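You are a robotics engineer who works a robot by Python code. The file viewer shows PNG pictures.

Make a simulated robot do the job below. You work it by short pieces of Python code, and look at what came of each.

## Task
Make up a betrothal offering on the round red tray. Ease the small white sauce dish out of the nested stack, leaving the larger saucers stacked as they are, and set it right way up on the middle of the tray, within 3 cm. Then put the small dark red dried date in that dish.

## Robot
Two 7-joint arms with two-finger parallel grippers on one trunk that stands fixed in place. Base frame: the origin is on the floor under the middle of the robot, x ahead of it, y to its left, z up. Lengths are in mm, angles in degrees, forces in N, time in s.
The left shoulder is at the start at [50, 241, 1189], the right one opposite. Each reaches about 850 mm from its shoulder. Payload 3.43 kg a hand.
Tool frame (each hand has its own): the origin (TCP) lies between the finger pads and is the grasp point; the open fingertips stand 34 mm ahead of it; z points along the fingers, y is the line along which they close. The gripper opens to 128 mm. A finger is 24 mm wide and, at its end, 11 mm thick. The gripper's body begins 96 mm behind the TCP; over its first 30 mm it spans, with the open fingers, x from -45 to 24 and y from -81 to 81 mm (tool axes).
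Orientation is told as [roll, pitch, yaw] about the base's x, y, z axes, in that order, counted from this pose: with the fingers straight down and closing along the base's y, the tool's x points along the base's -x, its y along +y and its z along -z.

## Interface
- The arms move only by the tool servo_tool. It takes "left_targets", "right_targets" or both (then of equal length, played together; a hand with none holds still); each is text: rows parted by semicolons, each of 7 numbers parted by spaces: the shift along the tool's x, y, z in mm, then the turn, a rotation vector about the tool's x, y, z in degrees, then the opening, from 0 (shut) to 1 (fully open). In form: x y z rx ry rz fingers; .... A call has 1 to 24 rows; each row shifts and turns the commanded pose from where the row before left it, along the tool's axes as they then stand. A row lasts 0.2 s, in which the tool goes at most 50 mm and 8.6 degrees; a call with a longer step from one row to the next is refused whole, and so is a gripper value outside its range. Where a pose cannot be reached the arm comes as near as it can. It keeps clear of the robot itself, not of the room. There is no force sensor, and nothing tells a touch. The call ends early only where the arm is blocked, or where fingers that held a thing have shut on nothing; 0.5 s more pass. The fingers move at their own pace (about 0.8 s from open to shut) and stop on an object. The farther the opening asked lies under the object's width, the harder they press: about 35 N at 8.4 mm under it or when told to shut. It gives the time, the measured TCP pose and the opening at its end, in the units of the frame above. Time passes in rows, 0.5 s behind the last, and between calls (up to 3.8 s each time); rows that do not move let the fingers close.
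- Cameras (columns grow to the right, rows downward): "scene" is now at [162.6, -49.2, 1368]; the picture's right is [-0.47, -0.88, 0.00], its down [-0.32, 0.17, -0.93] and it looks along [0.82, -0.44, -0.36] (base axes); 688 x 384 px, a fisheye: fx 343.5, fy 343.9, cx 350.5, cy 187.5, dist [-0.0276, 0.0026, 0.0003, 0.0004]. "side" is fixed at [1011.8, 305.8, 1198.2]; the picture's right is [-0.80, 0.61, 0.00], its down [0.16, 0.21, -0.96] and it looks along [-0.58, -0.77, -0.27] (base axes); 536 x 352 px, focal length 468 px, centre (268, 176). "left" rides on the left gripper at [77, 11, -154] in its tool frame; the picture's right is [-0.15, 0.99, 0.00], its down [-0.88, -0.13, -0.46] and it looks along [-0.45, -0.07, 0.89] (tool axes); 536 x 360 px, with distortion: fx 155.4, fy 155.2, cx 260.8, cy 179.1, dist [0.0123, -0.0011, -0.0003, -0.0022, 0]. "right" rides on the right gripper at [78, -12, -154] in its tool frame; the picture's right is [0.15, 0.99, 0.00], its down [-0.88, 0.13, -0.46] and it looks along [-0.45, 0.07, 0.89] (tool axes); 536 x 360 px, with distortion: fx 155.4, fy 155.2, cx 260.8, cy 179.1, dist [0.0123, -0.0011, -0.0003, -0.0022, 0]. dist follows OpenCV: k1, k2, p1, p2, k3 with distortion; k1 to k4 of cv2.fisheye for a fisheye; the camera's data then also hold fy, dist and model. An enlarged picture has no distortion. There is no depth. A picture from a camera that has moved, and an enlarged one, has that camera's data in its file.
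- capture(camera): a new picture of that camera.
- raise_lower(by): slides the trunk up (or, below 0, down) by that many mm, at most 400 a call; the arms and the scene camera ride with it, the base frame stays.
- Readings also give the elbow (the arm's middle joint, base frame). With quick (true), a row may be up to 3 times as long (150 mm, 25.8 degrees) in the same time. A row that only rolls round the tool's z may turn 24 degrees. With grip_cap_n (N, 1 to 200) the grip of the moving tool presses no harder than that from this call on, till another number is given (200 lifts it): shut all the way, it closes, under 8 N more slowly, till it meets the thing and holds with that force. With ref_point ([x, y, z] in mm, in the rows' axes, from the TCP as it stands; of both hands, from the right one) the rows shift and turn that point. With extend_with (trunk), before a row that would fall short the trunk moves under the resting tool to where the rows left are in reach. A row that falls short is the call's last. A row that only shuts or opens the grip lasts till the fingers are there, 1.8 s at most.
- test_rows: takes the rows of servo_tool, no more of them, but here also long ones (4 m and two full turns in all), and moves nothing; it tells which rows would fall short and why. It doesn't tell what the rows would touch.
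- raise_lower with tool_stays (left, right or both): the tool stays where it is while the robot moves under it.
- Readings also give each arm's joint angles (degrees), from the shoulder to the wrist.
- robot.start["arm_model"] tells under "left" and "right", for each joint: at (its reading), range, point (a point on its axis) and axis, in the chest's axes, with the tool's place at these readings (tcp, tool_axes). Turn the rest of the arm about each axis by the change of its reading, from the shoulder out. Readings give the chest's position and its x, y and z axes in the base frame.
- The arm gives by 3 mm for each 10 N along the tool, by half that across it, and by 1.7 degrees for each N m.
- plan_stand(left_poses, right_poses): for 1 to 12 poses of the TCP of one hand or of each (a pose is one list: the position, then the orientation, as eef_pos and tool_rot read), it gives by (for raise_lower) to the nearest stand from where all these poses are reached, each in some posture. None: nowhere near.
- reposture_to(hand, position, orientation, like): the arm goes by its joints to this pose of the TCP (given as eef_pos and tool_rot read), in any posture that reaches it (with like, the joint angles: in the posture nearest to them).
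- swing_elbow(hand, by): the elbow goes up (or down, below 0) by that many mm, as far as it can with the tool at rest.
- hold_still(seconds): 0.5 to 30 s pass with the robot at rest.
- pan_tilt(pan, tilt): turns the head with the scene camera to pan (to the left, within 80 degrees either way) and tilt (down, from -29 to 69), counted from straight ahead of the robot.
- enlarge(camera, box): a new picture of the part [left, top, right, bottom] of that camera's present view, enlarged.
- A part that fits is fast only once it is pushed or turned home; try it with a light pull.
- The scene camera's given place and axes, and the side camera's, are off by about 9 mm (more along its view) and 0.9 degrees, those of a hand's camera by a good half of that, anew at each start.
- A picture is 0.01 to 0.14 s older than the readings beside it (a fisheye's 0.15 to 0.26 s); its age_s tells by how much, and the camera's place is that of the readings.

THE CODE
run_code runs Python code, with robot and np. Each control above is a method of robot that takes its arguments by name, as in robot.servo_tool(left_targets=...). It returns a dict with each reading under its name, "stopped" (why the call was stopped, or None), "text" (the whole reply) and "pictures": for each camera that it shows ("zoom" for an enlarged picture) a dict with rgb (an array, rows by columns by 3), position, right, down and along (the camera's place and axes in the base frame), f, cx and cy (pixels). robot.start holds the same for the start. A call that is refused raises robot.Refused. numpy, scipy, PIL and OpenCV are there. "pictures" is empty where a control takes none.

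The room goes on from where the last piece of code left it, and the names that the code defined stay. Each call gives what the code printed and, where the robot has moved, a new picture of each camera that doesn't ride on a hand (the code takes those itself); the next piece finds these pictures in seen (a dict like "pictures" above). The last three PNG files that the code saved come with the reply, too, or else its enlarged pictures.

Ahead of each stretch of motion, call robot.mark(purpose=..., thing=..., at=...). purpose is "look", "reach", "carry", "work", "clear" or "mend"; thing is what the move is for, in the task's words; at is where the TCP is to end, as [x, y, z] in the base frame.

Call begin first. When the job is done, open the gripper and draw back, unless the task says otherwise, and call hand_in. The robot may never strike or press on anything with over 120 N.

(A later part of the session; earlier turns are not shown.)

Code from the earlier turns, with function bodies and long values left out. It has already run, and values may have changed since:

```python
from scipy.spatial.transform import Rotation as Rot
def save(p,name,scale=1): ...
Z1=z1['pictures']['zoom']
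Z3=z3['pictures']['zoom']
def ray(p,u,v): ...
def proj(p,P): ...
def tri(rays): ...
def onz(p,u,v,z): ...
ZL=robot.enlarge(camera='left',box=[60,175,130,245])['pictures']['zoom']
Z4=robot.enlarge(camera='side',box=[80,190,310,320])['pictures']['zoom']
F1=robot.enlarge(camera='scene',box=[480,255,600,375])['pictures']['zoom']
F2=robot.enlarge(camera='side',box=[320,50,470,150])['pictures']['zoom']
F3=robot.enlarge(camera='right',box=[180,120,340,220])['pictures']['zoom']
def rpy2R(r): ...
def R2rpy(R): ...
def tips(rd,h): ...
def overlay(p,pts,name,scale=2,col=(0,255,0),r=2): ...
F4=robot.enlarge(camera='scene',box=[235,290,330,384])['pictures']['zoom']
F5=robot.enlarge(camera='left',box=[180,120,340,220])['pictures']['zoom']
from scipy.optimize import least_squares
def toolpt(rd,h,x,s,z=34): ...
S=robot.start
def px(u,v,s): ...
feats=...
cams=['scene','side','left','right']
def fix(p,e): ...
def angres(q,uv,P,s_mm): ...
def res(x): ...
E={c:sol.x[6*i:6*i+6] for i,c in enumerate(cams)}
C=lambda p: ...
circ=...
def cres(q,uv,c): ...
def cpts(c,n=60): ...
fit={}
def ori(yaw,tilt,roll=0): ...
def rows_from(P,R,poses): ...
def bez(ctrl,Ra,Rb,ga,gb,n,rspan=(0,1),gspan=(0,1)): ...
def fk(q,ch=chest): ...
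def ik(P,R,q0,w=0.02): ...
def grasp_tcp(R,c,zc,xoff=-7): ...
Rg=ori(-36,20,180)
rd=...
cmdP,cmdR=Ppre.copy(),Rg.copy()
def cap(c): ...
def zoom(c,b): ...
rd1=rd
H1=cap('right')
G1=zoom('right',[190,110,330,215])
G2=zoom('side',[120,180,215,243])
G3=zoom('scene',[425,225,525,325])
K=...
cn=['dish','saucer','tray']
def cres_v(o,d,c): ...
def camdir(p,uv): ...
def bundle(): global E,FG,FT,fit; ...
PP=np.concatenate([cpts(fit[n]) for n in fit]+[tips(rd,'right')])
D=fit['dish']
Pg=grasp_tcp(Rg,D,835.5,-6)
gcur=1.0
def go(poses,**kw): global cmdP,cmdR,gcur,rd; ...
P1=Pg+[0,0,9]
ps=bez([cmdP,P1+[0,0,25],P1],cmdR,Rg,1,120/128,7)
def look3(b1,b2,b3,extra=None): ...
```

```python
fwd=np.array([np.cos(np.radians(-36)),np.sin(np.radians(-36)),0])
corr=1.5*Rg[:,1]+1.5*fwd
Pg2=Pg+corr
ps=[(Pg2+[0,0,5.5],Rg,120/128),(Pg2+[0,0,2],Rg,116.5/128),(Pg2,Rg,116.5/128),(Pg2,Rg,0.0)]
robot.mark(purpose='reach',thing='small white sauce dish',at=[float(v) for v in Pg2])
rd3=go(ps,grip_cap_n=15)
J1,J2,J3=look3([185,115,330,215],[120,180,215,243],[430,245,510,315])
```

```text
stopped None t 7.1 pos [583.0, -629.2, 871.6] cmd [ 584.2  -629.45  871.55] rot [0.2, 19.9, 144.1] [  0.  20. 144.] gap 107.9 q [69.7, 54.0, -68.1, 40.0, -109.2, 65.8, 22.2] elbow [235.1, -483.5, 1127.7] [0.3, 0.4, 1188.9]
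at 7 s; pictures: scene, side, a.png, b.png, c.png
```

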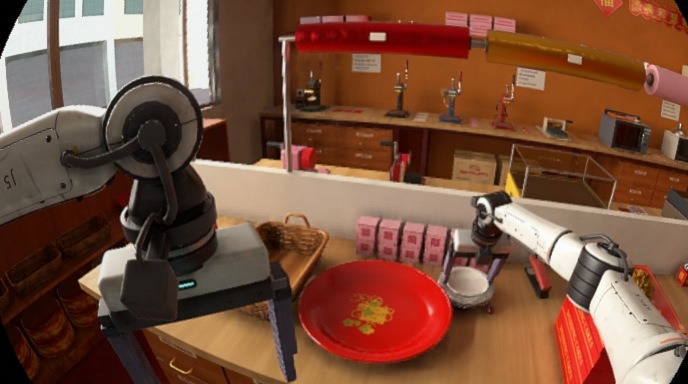

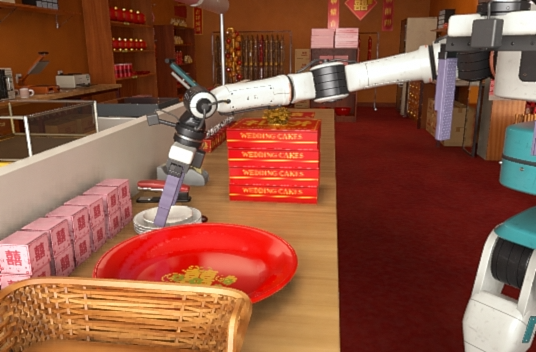

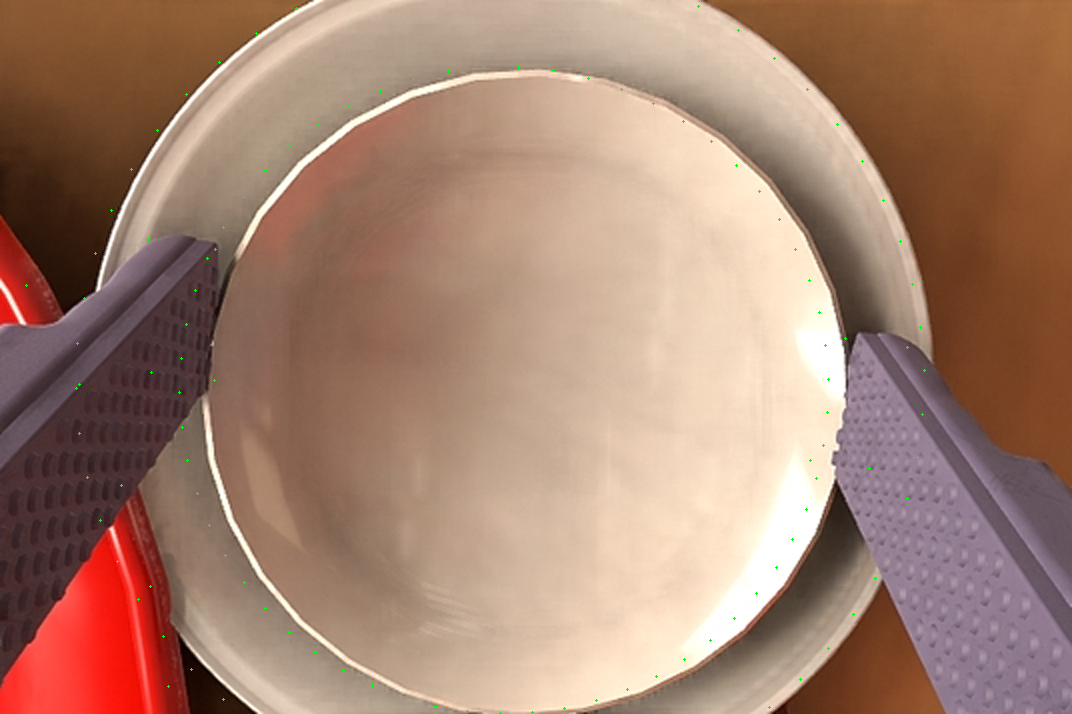

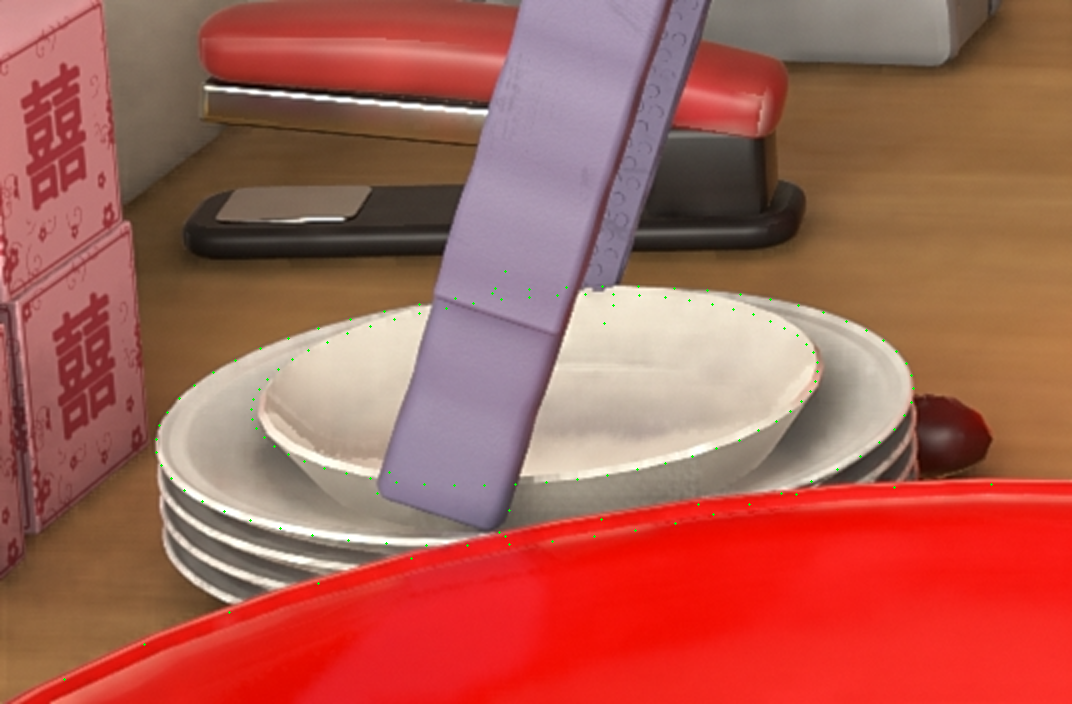

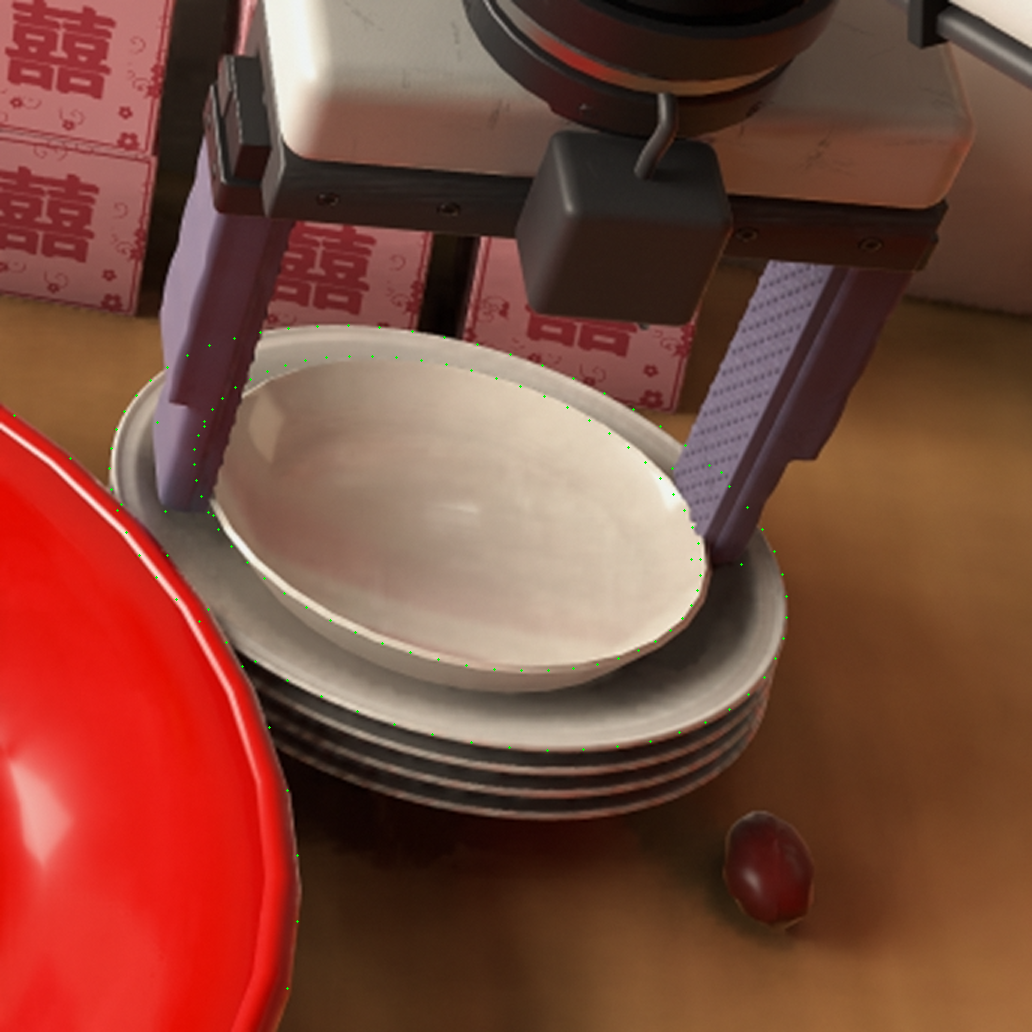

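```python
Tc=fit['tray']
robot.mark(purpose='carry',thing='small white sauce dish',at=[float(Tc[0]-3),float(Tc[1]),854.0])
rd4=go(bez([cmdP,cmdP+[0,0,42]],cmdR,cmdR,0,0,7))
J1,J2,J3=look3([175,105,340,225],[115,170,220,243],[430,235,510,315])
```

```text
stopped None t 8.9 pos [585.4, -631.5, 913.8] cmd [ 584.2  -629.45  913.55] rot [0.2, 19.9, 144.1] [  0.  20. 144.] gap 107.9 q [73.9, 55.6, -67.9, 42.3, -110.1, 70.7, 22.4] elbow [235.0, -486.7, 1142.4] [0.3, 0.3, 1188.9]
at 9 s; pictures: scene, side, a.png, b.png, c.png
```

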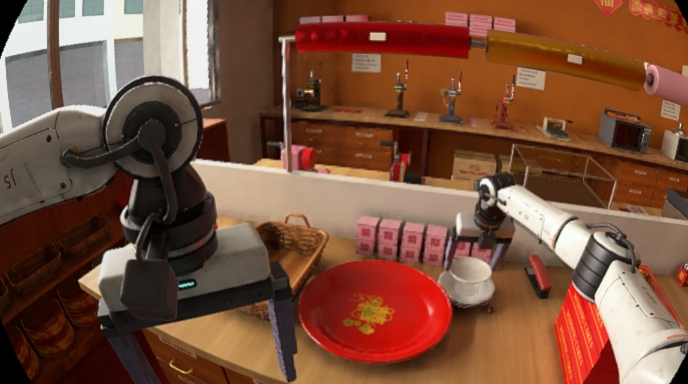

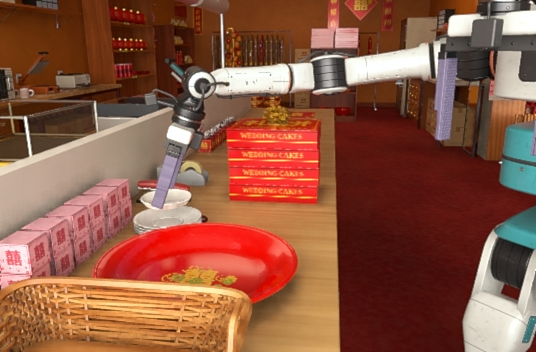

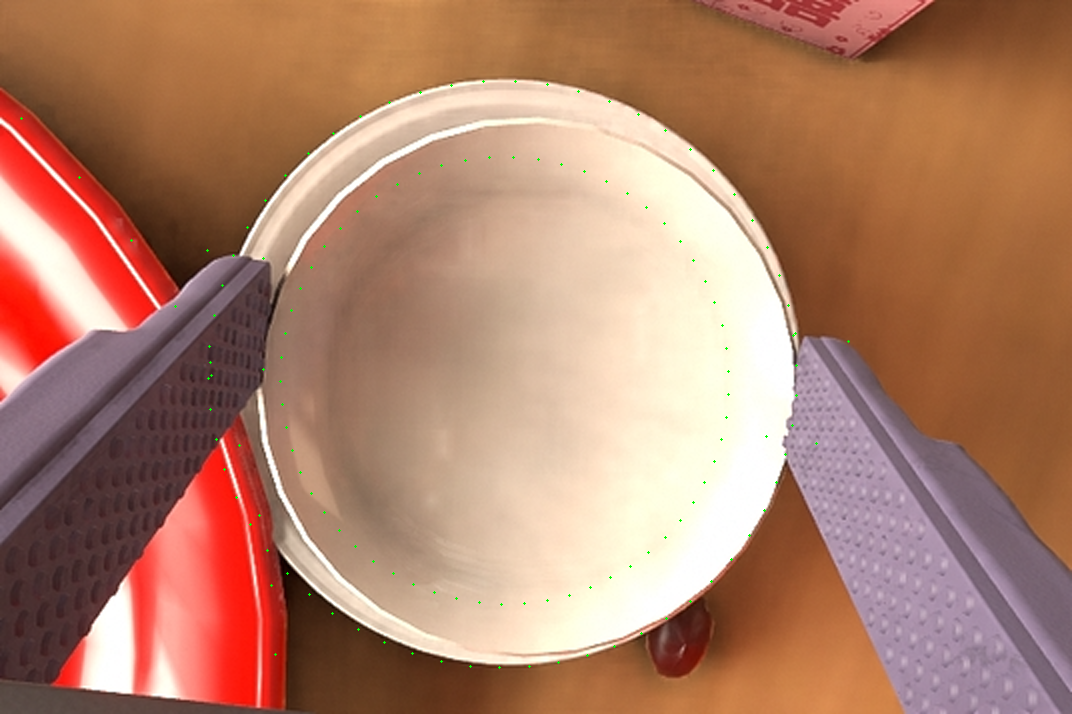

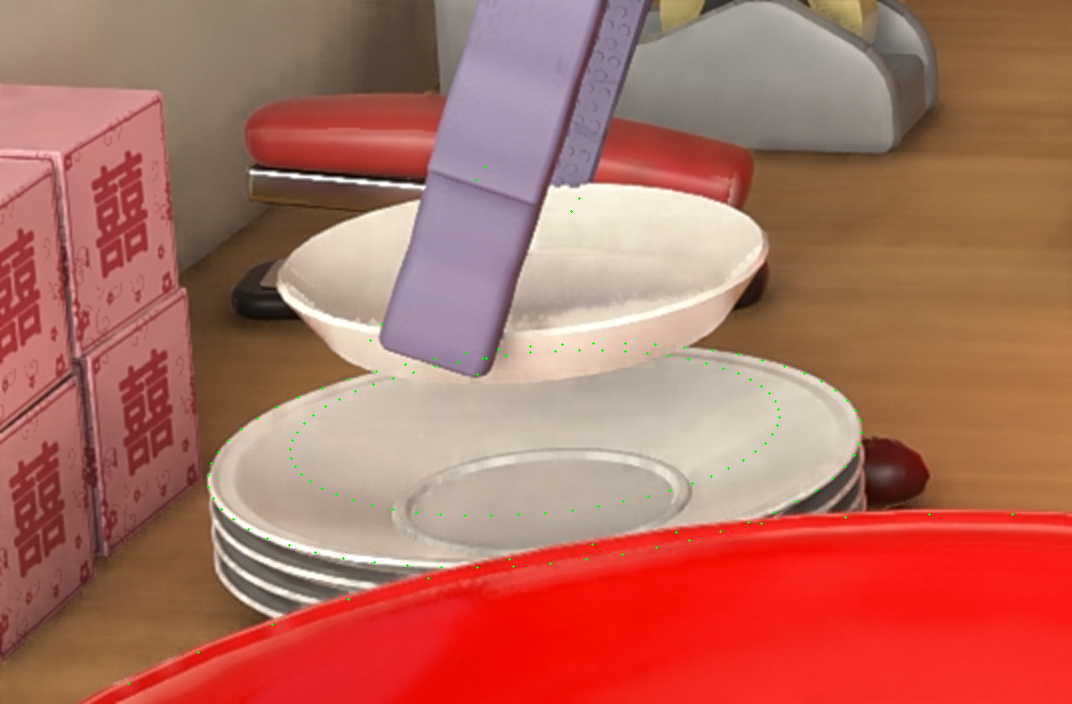

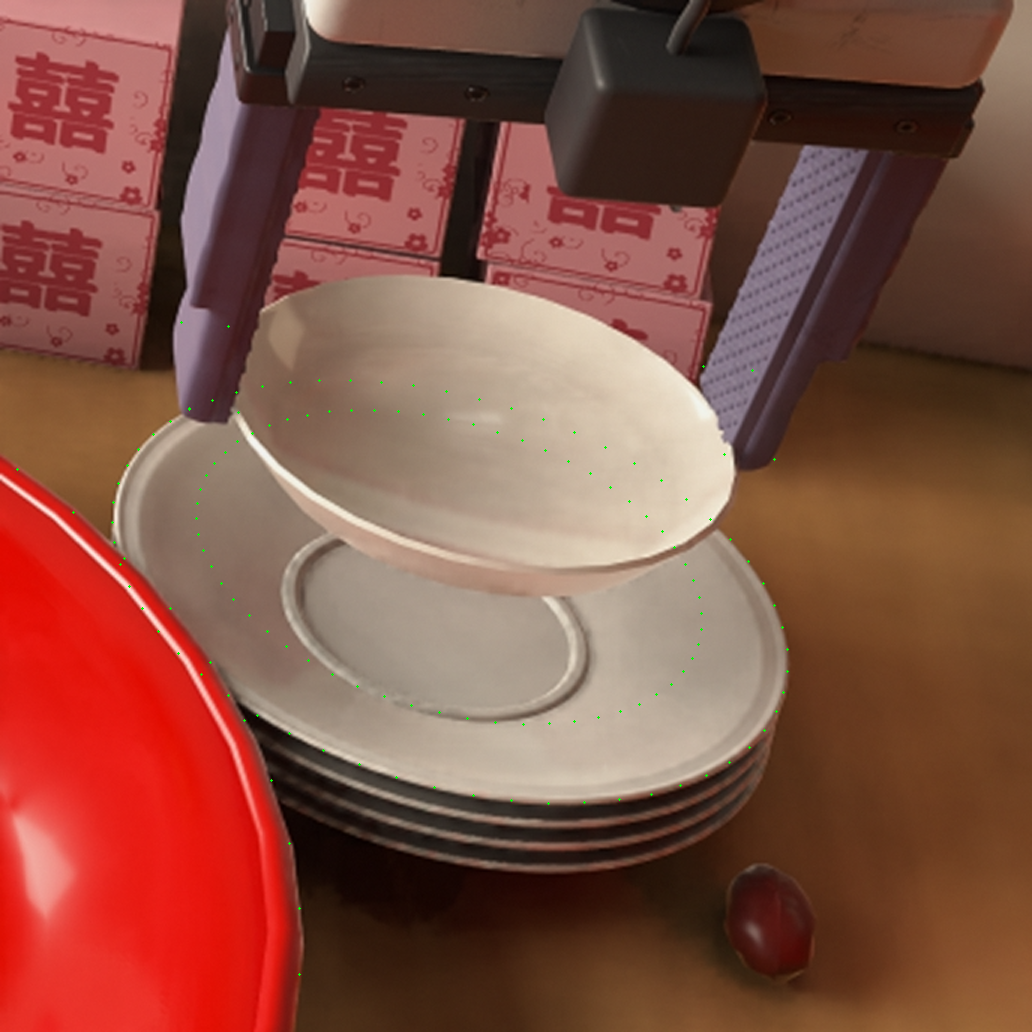

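```python
def fitc(obs,x0):
    L=[]
    for p,l in obs:
        q=C(p);L.append((q['position'],np.array([ray(q,*uv)[1] for uv in l])))
    s=least_squares(lambda c:np.concatenate([cres_v(o,d,c) for o,d in L]),np.array(x0,float),loss='soft_l1');return s.x,np.std(s.fun)
ring=[(J2,[px(*v,2) for v in [(401,510),(430,480),(500,458),(580,453),(650,464),(684,490),(660,520),(440,540)]]),
(J3,[px(*v,1.5) for v in [(289,595),(305,555),(310,645),(380,692),(480,714),(550,698),(581,655),(560,610)]])]
print(fitc(ring,[587,-630,825,32]))
held=[(J2,[px(*v,2) for v in [(277,281),(305,243),(380,210),(620,184),(720,204),(769,248),(720,293),(620,326),(530,338),(330,322)]]),
(J3,[px(*v,1.5) for v in [(300,290),(400,275),(520,290),(620,330),(690,385),(736,470),(700,540),(570,575),(450,558),(340,520),(260,452)]]),
(J1,[px(*v,2) for v in [(300,245),(400,150),(530,117),(650,147),(740,220),(790,320),(760,520),(670,620),(530,656),(400,622),(290,510),(258,410)]])]
hd,e=fitc(held,[587,-630,885,56]);print(hd,e)
Rm=rpy2R(rd4['right_tool_rot']);inh=Rm.T@(hd[:3]-rd4['right_eef_pos']);print('in hand',inh)
pts=np.concatenate([cpts([hd[0],hd[1],hd[2]-h,r]) for h,r in [(18,40),(20,30),(14,45)]])
overlay(C(J2),pts,'b.png',2,r=1)
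```

```text
(array([ 587.12, -629.46,  824.33,   32.49]), np.float64(0.3075232159346223))
[ 585.84 -634.32  881.86   56.08] 1.1525181504038862
in hand [-8.98  1.92 30.72]
at 9 s; pictures: b.png
```

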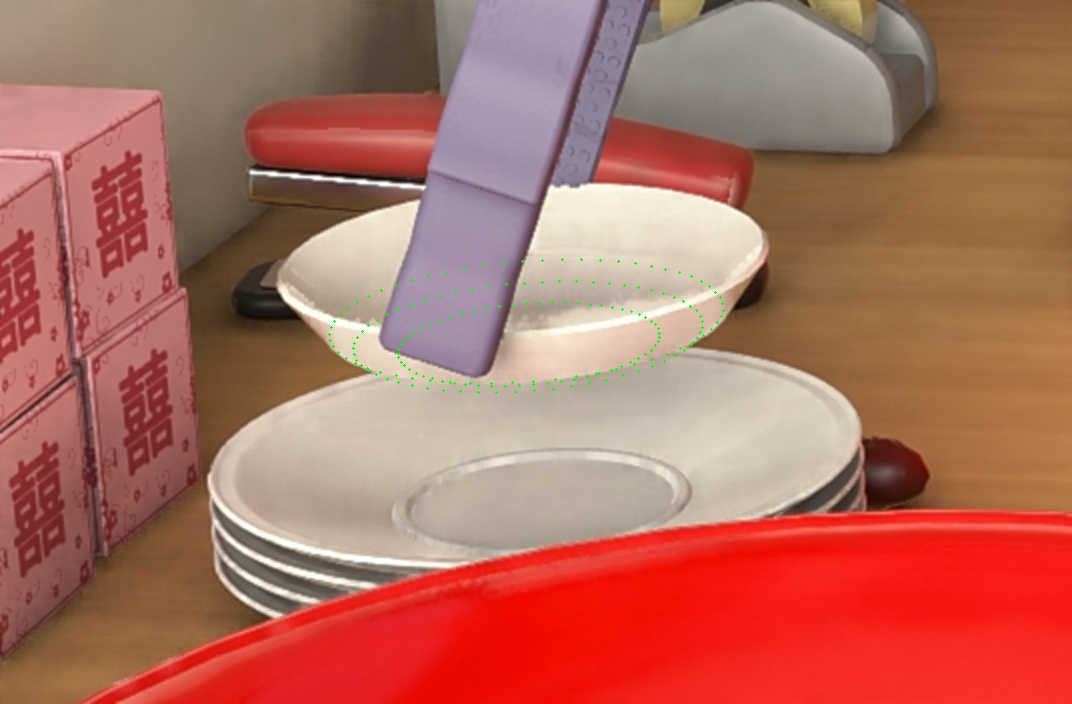

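```python
Rp=ori(-20,20,180)
Pp=np.r_[Tc[:2],0]-Rp@[-8,1,30];Pp[2]=856
ps=bez([cmdP,cmdP+[5,40,22],Pp+[-5,-25,85],Pp+[0,0,55],Pp],cmdR,Rp,0,0,16,rspan=(0,.85))
for p in ps: print(p[0], np.linalg.norm(p[0][:2]-Tc[:2]))
r=robot.test_rows(right_targets=rows_from(cmdP,cmdR,ps));print(r['text'])
if 'every row is in reach' in r['text']:
    robot.mark(purpose='carry',thing='small white sauce dish',at=[float(v) for v in Pp])
    rd5=go(ps)
    J1,J2,J3=look3([110,30,410,240],[140,235,250,305],[330,275,420,345])
```

```text
[ 584.6  -626.55  914.99] 245.17014227799763
[ 586.06 -618.04  918.17] 236.55611824217584
[ 588.79 -604.44  921.7 ] 222.70660848449367
[ 592.7  -586.58  924.89] 204.43390370890444
[ 597.6  -565.32  927.4 ] 182.624173386673
[ 603.26 -541.53  928.98] 158.16916234573415
[ 609.45 -516.06  929.39] 131.96580461067555
[ 615.92 -489.8   928.33] 104.93214517801475
[ 622.4  -463.7   925.39] 78.04322570065946
[ 628.59 -438.82  920.  ] 52.42409362179348
[ 634.1  -416.65  911.23] 29.62144582290199
[ 638.27 -399.62  898.18] 12.2448537115894
[ 640.48 -390.37  882.38] 3.554731098911297
[ 641.18 -387.32  868.45] 2.681329772400002
[ 641.3  -386.73  859.26] 2.902638174147893
[ 641.31 -386.69  856.  ] 2.9196569064699562
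every row is in reach
stopped None t 12.3 pos [641.6, -386.5, 855.2] cmd [ 641.31 -386.69  856.  ] rot [0.0, 20.0, 159.8] [  0.  20. 160.] gap 107.9 q [68.6, 42.6, -72.2, 63.2, -118.5, 70.2, 41.6] elbow [277.8, -437.0, 1104.3] [0.4, 0.3, 1188.9]
at 12 s; pictures: scene, side, a.png, b.png, c.png
```

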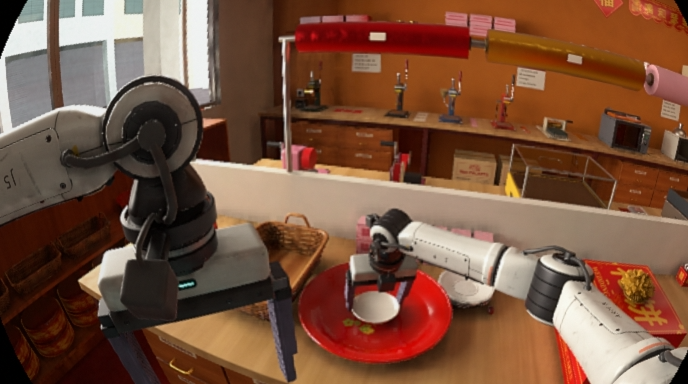

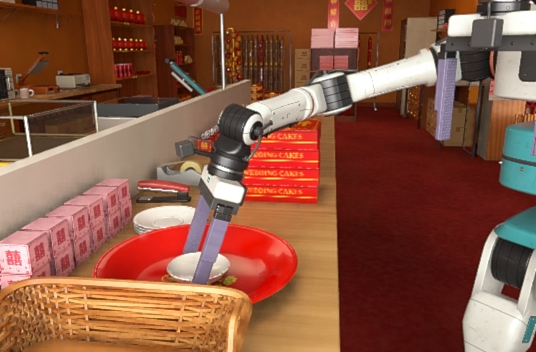

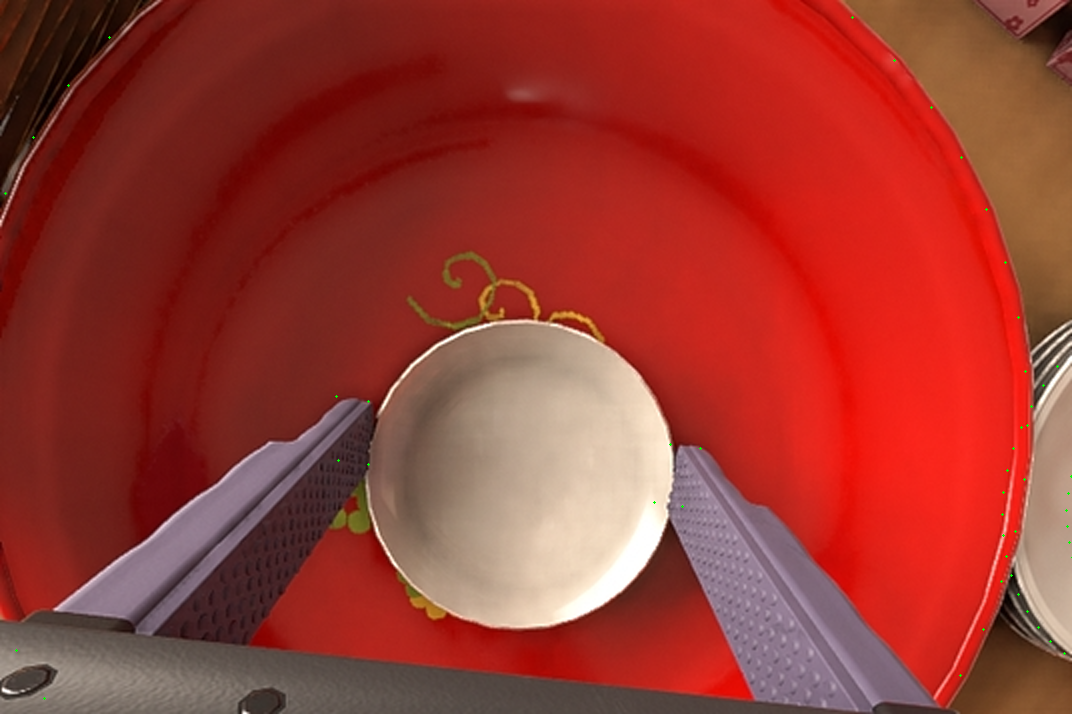

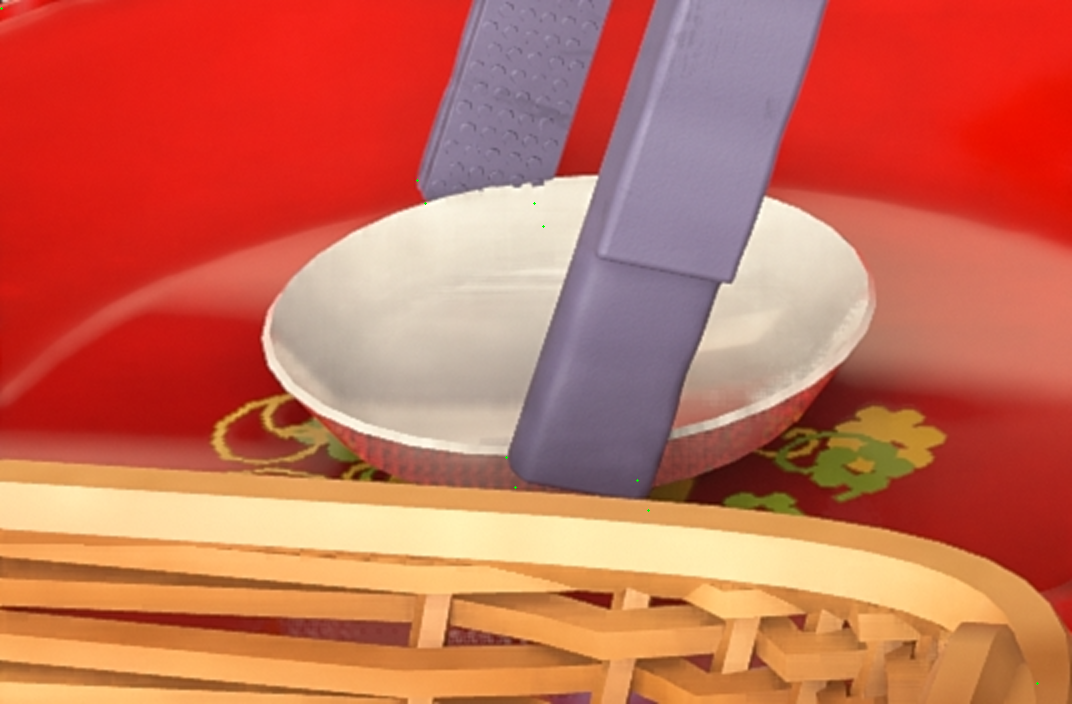

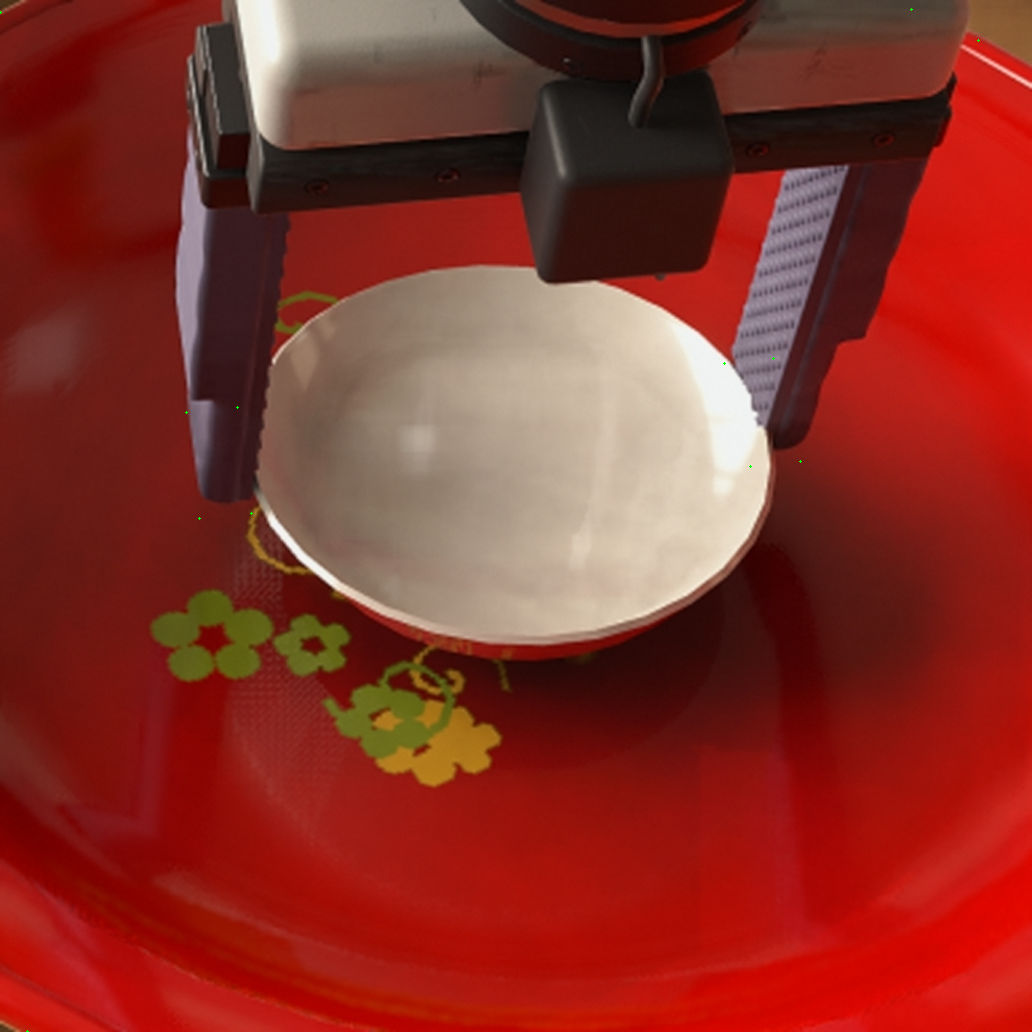

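```python
held=[(J2,[px(*v,2) for v in [(262,338),(295,272),(380,219),(580,176),(780,203),(850,246),(876,298),(835,365),(740,418),(480,454),(380,437),(295,395)]]),
(J3,[px(*v,1.5) for v in [(300,328),(380,281),(490,265),(620,290),(700,337),(776,470),(740,560),(650,622),(520,645),(400,622),(300,560),(256,495)]])]
print(fitc(held,[643,-388,825,56]))
print(tri([ray(C(J2),*px(864,467,2)),ray(C(J3),*px(385,720,1.5))]), tri([ray(C(J2),*px(900,446,2)),ray(C(J3),*px(423,751,1.5))]))
# date ellipsoid from silhouettes
G2['cam']='side'
DZ=zoom('scene',[465,285,515,335])
sil=[(G3,[px(*v,1.5) for v in [(636,764),(658,773),(674,795),(680,820),(673,844),(655,855),(634,848),(617,828),(609,803),(615,776)]]),
(G1,[px(*v,2) for v in [(708,591),(718,617),(710,647),(692,669),(672,671),(659,664),(648,634),(655,613)]]),
(G2,[px(*v,2) for v in [(925,394),(955,398),(980,415),(992,436),(985,457),(955,472),(930,475)]])]
def ellres(x):
    r=[]
    Rz=Rot.from_euler('z',x[5],degrees=True).as_matrix();Sx=np.diag([1/x[3],1/x[4],1/x[4]])@Rz.T
    for j,(p,l) in enumerate(sil):
        q=C(p)
        for uv in l:
            o,d=ray(q,*uv);o2=Sx@(o-x[:3]-x[6+3*j:9+3*j]);d2=Sx@d;d2/=np.linalg.norm(d2)
            r.append((np.linalg.norm(np.cross(o2,d2))-1)*x[4]/.3)
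    return np.r_[r,x[6:]/1.0]
s=least_squares(ellres,np.r_[495,-637,809,15,10,-40,np.zeros(9)]);print(s.x,np.std(s.fun));DT=s.x[:6]
```

```text
(array([ 644.91, -388.79,  827.73,   56.03]), np.float64(0.7310586639488276))
(array([ 611.83, -340.08,  804.27]), [0.3, 0.3]) (array([ 601.95, -343.09,  803.92]), [0.2, 0.2])
[ 495.06 -637.19  807.75   13.94    8.94  -42.88   -0.04    0.07   -0.05    0.2    -0.12    0.1    -0.16    0.05   -0.05] 0.7340147069421746
at 12 s; pictures: 060_zoom.png
```

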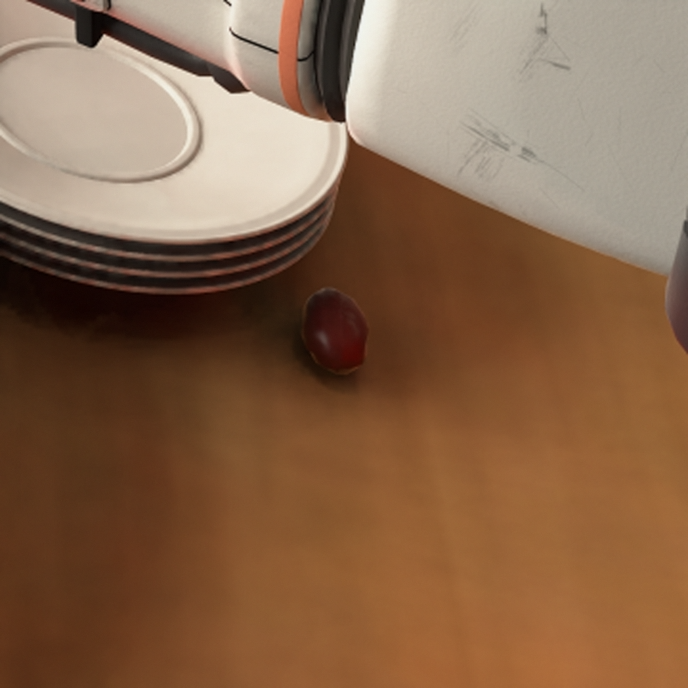

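```python
Pd=cmdP+[0,0,-4]
robot.mark(purpose='carry',thing='small white sauce dish',at=[float(v) for v in Pd])
go([(cmdP+[0,0,-2.5],cmdR,0),(Pd,cmdR,0)])
A2=zoom('side',[140,235,250,305])
robot.mark(purpose='clear',thing='small white sauce dish',at=[float(v) for v in Pd+[0,0,20]])
go([(Pd,cmdR,122/128),(Pd+[0,0,5],cmdR,122/128),(Pd+[0,0,20],cmdR,122/128)])
J1,J2,J3=look3([110,30,410,240],[140,235,250,305],[330,275,420,345])
overlay(A2,[],'a.png',2)
```

```text
stopped None t 13.1 pos [641.4, -384.8, 850.4] cmd [ 641.31 -386.69  852.  ] rot [0.1, 20.0, 160.0] [  0.  20. 160.] gap 107.9 q [68.2, 42.3, -72.3, 62.8, -118.6, 69.7, 41.6] elbow [277.3, -437.7, 1105.0] [0.4, 0.4, 1188.9]
stopped None t 14.4 pos [640.0, -385.1, 873.6] cmd [ 641.31 -386.69  872.  ] rot [0.1, 20.0, 160.0] [  0.  20. 160.] gap 122.0 q [69.9, 43.5, -71.8, 65.2, -118.1, 72.5, 42.1] elbow [274.0, -441.0, 1112.0] [0.4, 0.4, 1188.9]
at 14 s; pictures: scene, side, b.png, c.png, a.png
```

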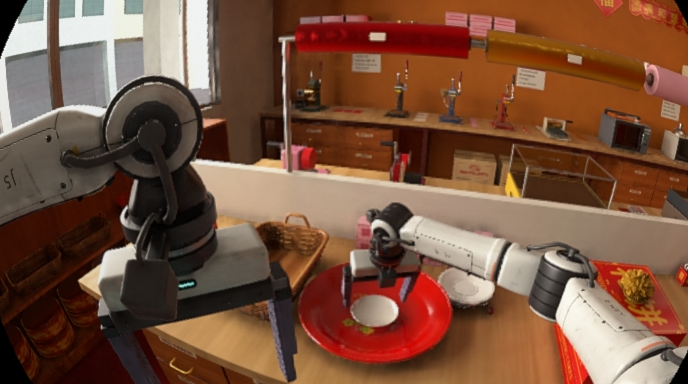

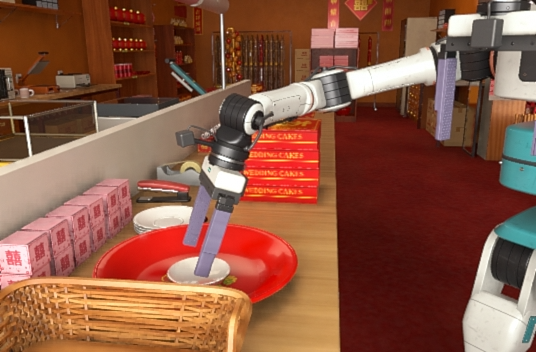

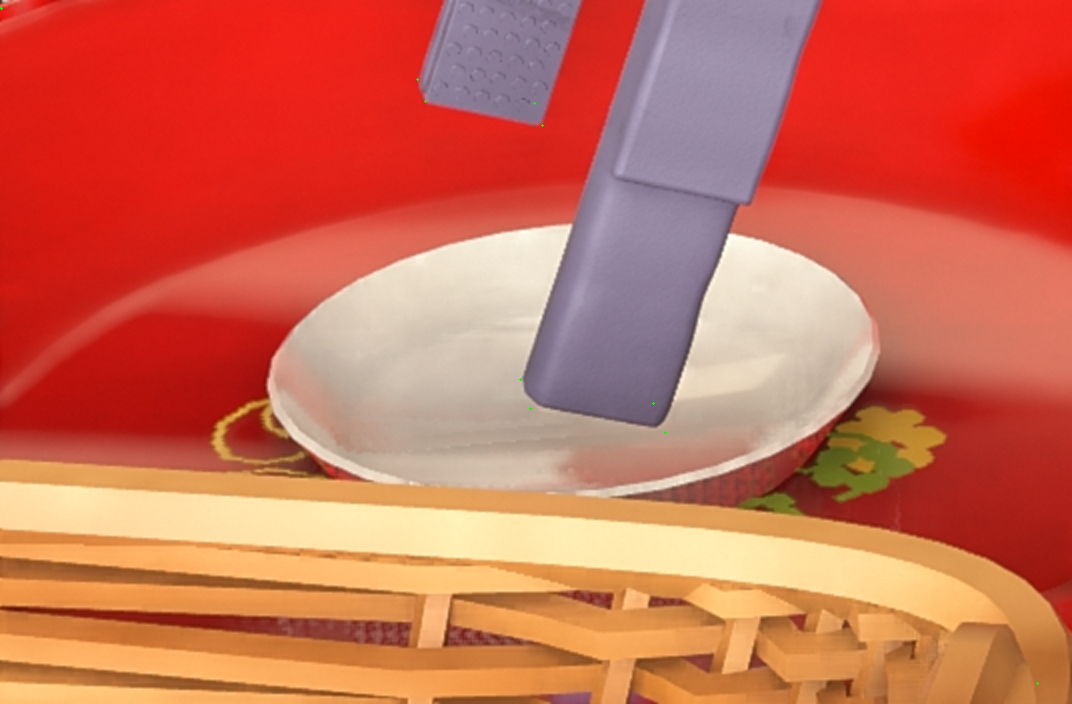

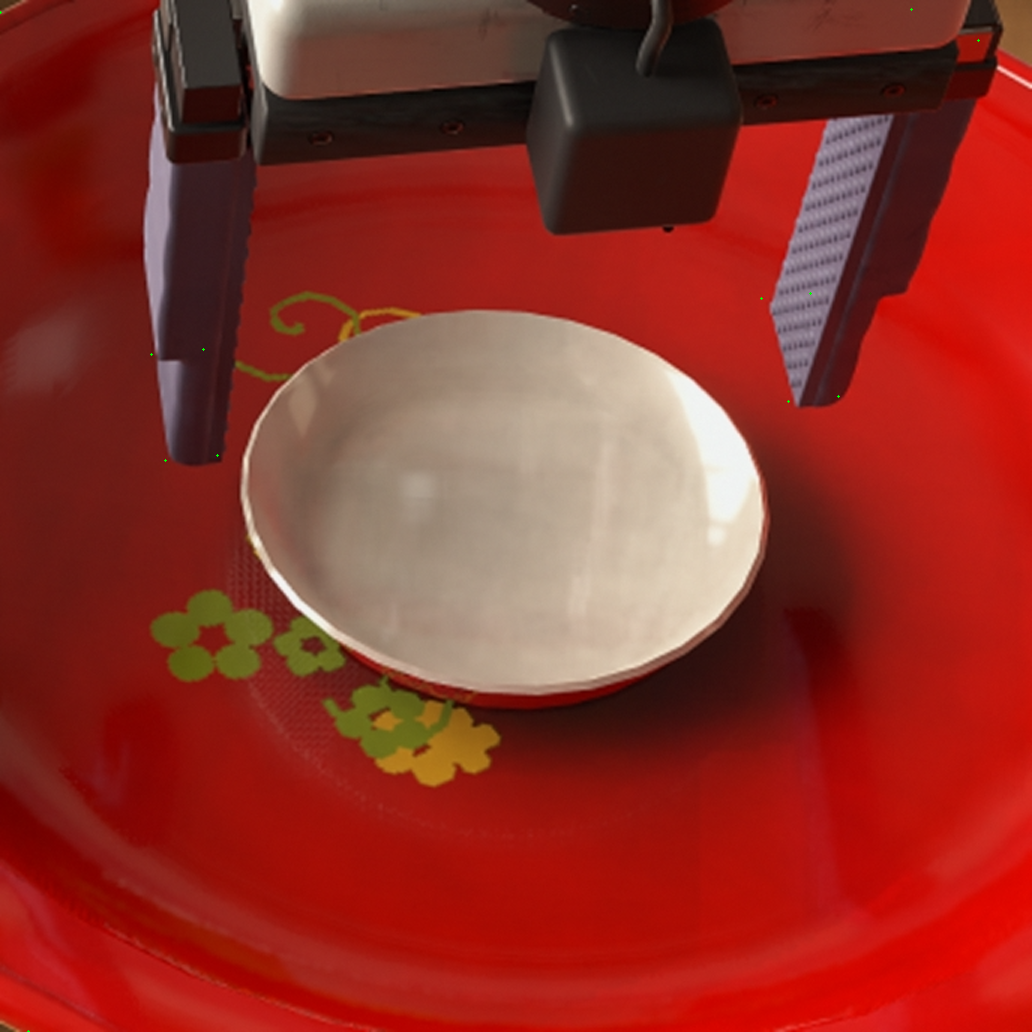

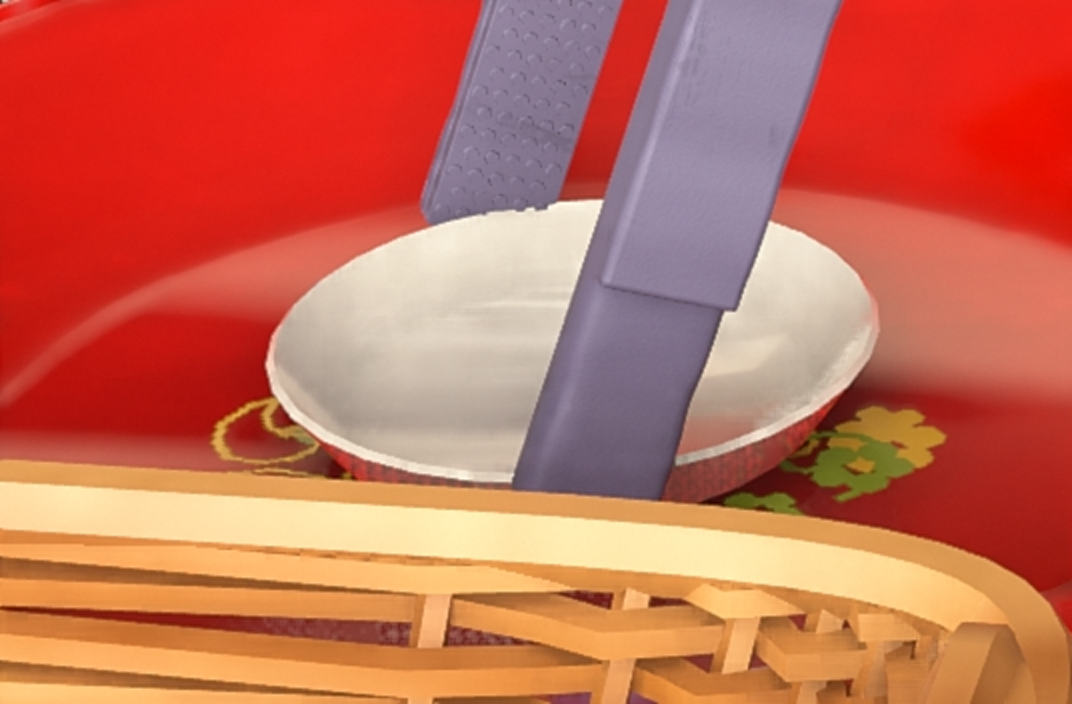

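```python
held=[(J2,[px(*v,2) for v in [(267,384),(300,320),(380,269),(560,225),(750,237),(840,276),(880,345),(840,412),(740,467),(600,497),(360,477),(295,440)]]),
(J3,[px(*v,1.5) for v in [(241,480),(275,392),(360,333),(480,310),(600,329),(700,387),(768,510),(735,605),(650,670),(520,696),(400,676),(300,612)]])]
fit['dish'],e=fitc(held,[643,-388,825,56]);print(fit['dish'],e,Tc)
Sc=fit['saucer']
def fingerpts(P,R,g):
    L=[]
    for s in(-1,1):
        for z in np.arange(-60,35,2.):
            for x in np.linspace(-12,12,5):
                for y in (g/2,g/2+(11 if z>6 else 16)): L.append([x,s*y,z])
    return P+np.array(L)@R.T
def clear(P,R,g):
    F=fingerpts(P,R,g)
    r=np.linalg.norm(F[:,:2]-Sc[:2],axis=1)-Sc[3];dz=F[:,2]-839
    a=np.where(dz>0,np.hypot(np.maximum(r,0),dz),r).min()
    r=np.linalg.norm(F[:,:2]-Tc[:2],axis=1)
    zt=np.interp(r,[110,172,180],[804,842,842]);b=np.where(r<180,F[:,2]-zt,np.hypot(r-180,np.maximum(F[:,2]-842,0))).min()
    return round(a,1),round(b,1)
def date_tcp(R,c,zc=802.0,xo=1.0):
    P=np.r_[c[:2],0]-R@[xo,0,29];P[2]=zc-(R@[-12,0,34])[2];return P
for yaw in(-20,-15,-10,-5):
    for tilt in(6,10,14):
        R=ori(yaw,tilt,180);P=date_tcp(R,DT);print(yaw,tilt,P,clear(P,R,32),clear(P-R[:,2]*25,R,32))
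Rd=ori(-12,10,180);Pdt=date_tcp(Rd,DT);Pa=Pdt-Rd[:,2]*42
ps=bez([cmdP,cmdP+[-8,-15,60],Pa+[0,35,75],Pa],cmdR,Rd,gcur,32/128,13,rspan=(0,.9),gspan=(.05,.8))
for p in ps: print(p[0],clear(p[0],p[1],min(122,p[2]*128+30)))
print(robot.test_rows(right_targets=rows_from(cmdP,cmdR,ps+[(Pdt,Rd,.25)]))['text'])
q,e=ik(Pdt,Rd,np.array(rd['right_joint angles']));print(q,fk(q)[2])
```

```text
[ 643.56 -387.57  817.55   56.02] 0.26628556989320395 [ 643.55 -388.57  838.61  178.51]
-20 6 [ 491.28 -635.81  837.07] (np.float64(-1.4), np.float64(76.6)) (np.float64(1.1), np.float64(78.5))
-20 10 [ 489.41 -635.13  837.57] (np.float64(-1.7), np.float64(76.9)) (np.float64(2.6), np.float64(79.4))
-20 14 [ 487.56 -634.46  837.89] (np.float64(-1.9), np.float64(77.2)) (np.float64(4.1), np.float64(80.3))
-15 6 [ 491.17 -636.15  837.07] (np.float64(0.8), np.float64(76.5)) (np.float64(3.4), np.float64(78.7))
-15 10 [ 489.25 -635.63  837.57] (np.float64(0.6), np.float64(76.9)) (np.float64(4.9), np.float64(79.9))
-15 14 [ 487.35 -635.12  837.89] (np.float64(0.4), np.float64(77.4)) (np.float64(6.4), np.float64(81.1))
-10 6 [ 491.1  -636.49  837.07] (np.float64(3.1), np.float64(76.7)) (np.float64(5.8), np.float64(79.1))
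-10 10 [ 489.13 -636.14  837.57] (np.float64(2.9), np.float64(77.3)) (np.float64(7.2), np.float64(80.6))
-10 14 [ 487.2  -635.8   837.89] (np.float64(2.7), np.float64(77.9)) (np.float64(8.8), np.float64(82.1))
-5 6 [ 491.05 -636.84  837.07] (np.float64(4.8), np.float64(77.1)) (np.float64(7.4), np.float64(79.8))
-5 10 [ 489.06 -636.66  837.57] (np.float64(4.5), np.float64(77.9)) (np.float64(8.9), np.float64(81.6))
-5 14 [ 487.11 -636.49  837.89] (np.float64(4.3), np.float64(78.7)) (np.float64(10.4), np.float64(82.8))
[ 640.26 -388.44  877.1 ] (np.float64(98.8), np.float64(37.0))
[ 634.84 -396.42  888.9 ] (np.float64(91.8), np.float64(48.8))
[ 623.46 -412.38  901.5 ] (np.float64(78.6), np.float64(61.3))
[ 607.32 -434.75  912.18] (np.float64(63.5), np.float64(60.7))
[ 587.98 -461.63  920.15] (np.float64(53.7), np.float64(49.7))
[ 566.9  -491.32  925.08] (np.float64(52.0), np.float64(47.3))
[ 545.45 -522.2   926.65] (np.float64(52.2), np.float64(57.4))
[ 525.02 -552.66  924.58] (np.float64(50.7), np.float64(48.5))
[ 507.07 -580.97  918.57] (np.float64(46.9), np.float64(44.9))
[ 493.22 -605.08  908.56] (np.float64(39.3), np.float64(51.8))
[ 484.99 -622.57  895.6 ] (np.float64(27.3), np.float64(61.2))
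[ 482.26 -631.85  883.79] (np.float64(16.6), np.float64(67.1))
[ 482.04 -634.42  878.93] (np.float64(12.7), np.float64(68.8))
every row is in reach
[ 59.25  66.69 -64.93  50.9  -95.84  69.98  -6.1 ] [[  50.3  -176.3  1188.8 ]
 [  50.3  -240.7  1188.8 ]
 [  81.94 -326.16 1169.99]
 [ 174.36 -518.29 1124.87]
 [ 257.91 -565.97 1105.71]
 [ 449.09 -627.4  1069.98]
 [ 458.43 -629.39 1015.82]]
at 14 s; pictures: scene, side
```

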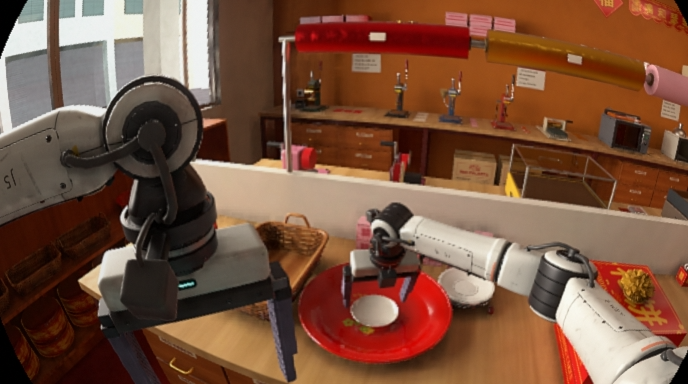

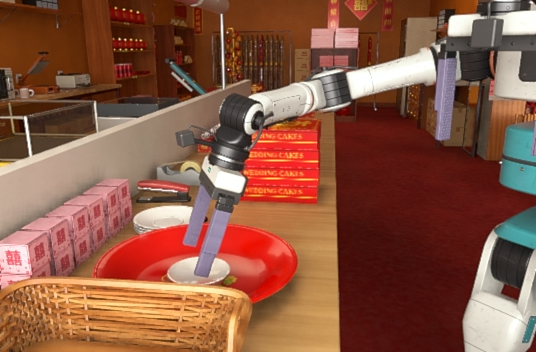

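```python
Rd=ori(-11,10,180);Pdt=date_tcp(Rd,DT,802,2);Pa=Pdt-Rd[:,2]*30
ps=bez([cmdP,cmdP+[-8,-15,55],Pa+[-10,30,85],Pa],cmdR,Rd,gcur,32/128,13,rspan=(0,.9),gspan=(.05,.75))
print([clear(p[0],p[1],min(122,p[2]*128+10)) for p in ps])
robot.mark(purpose='reach',thing='small dark red dried date',at=[float(v) for v in Pdt])
rd6=go(ps)
a=np.linspace(0,2*np.pi,20,endpoint=False)
dp=DT[:3]+np.c_[DT[3]*np.cos(a),DT[4]*np.sin(a),0*a]@Rot.from_euler('z',DT[5],degrees=True).as_matrix().T
J1,J2,J3=look3([200,115,310,200],[150,175,245,240],[445,260,525,335],dp)
```

```text
[(np.float64(98.6), np.float64(37.0)), (np.float64(90.7), np.float64(48.2)), (np.float64(76.9), np.float64(59.7)), (np.float64(65.3), np.float64(60.5)), (np.float64(55.8), np.float64(51.4)), (np.float64(51.0), np.float64(43.5)), (np.float64(49.0), np.float64(49.7)), (np.float64(46.5), np.float64(41.4)), (np.float64(41.1), np.float64(45.7)), (np.float64(31.2), np.float64(57.7)), (np.float64(18.0), np.float64(69.7)), (np.float64(9.6), np.float64(76.1)), (np.float64(8.7), np.float64(77.7))]
stopped None t 17.7 pos [481.5, -635.8, 866.5] cmd [ 483.07 -634.86  867.11] rot [0.2, 9.8, 169.0] [  0.  10. 169.] gap 69.8 q [62.1, 70.2, -66.1, 55.9, -95.5, 73.0, -5.0] elbow [160.3, -527.1, 1140.2] [0.3, 0.4, 1188.9]
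at 19 s; pictures: scene, side, a.png, b.png, c.png
```

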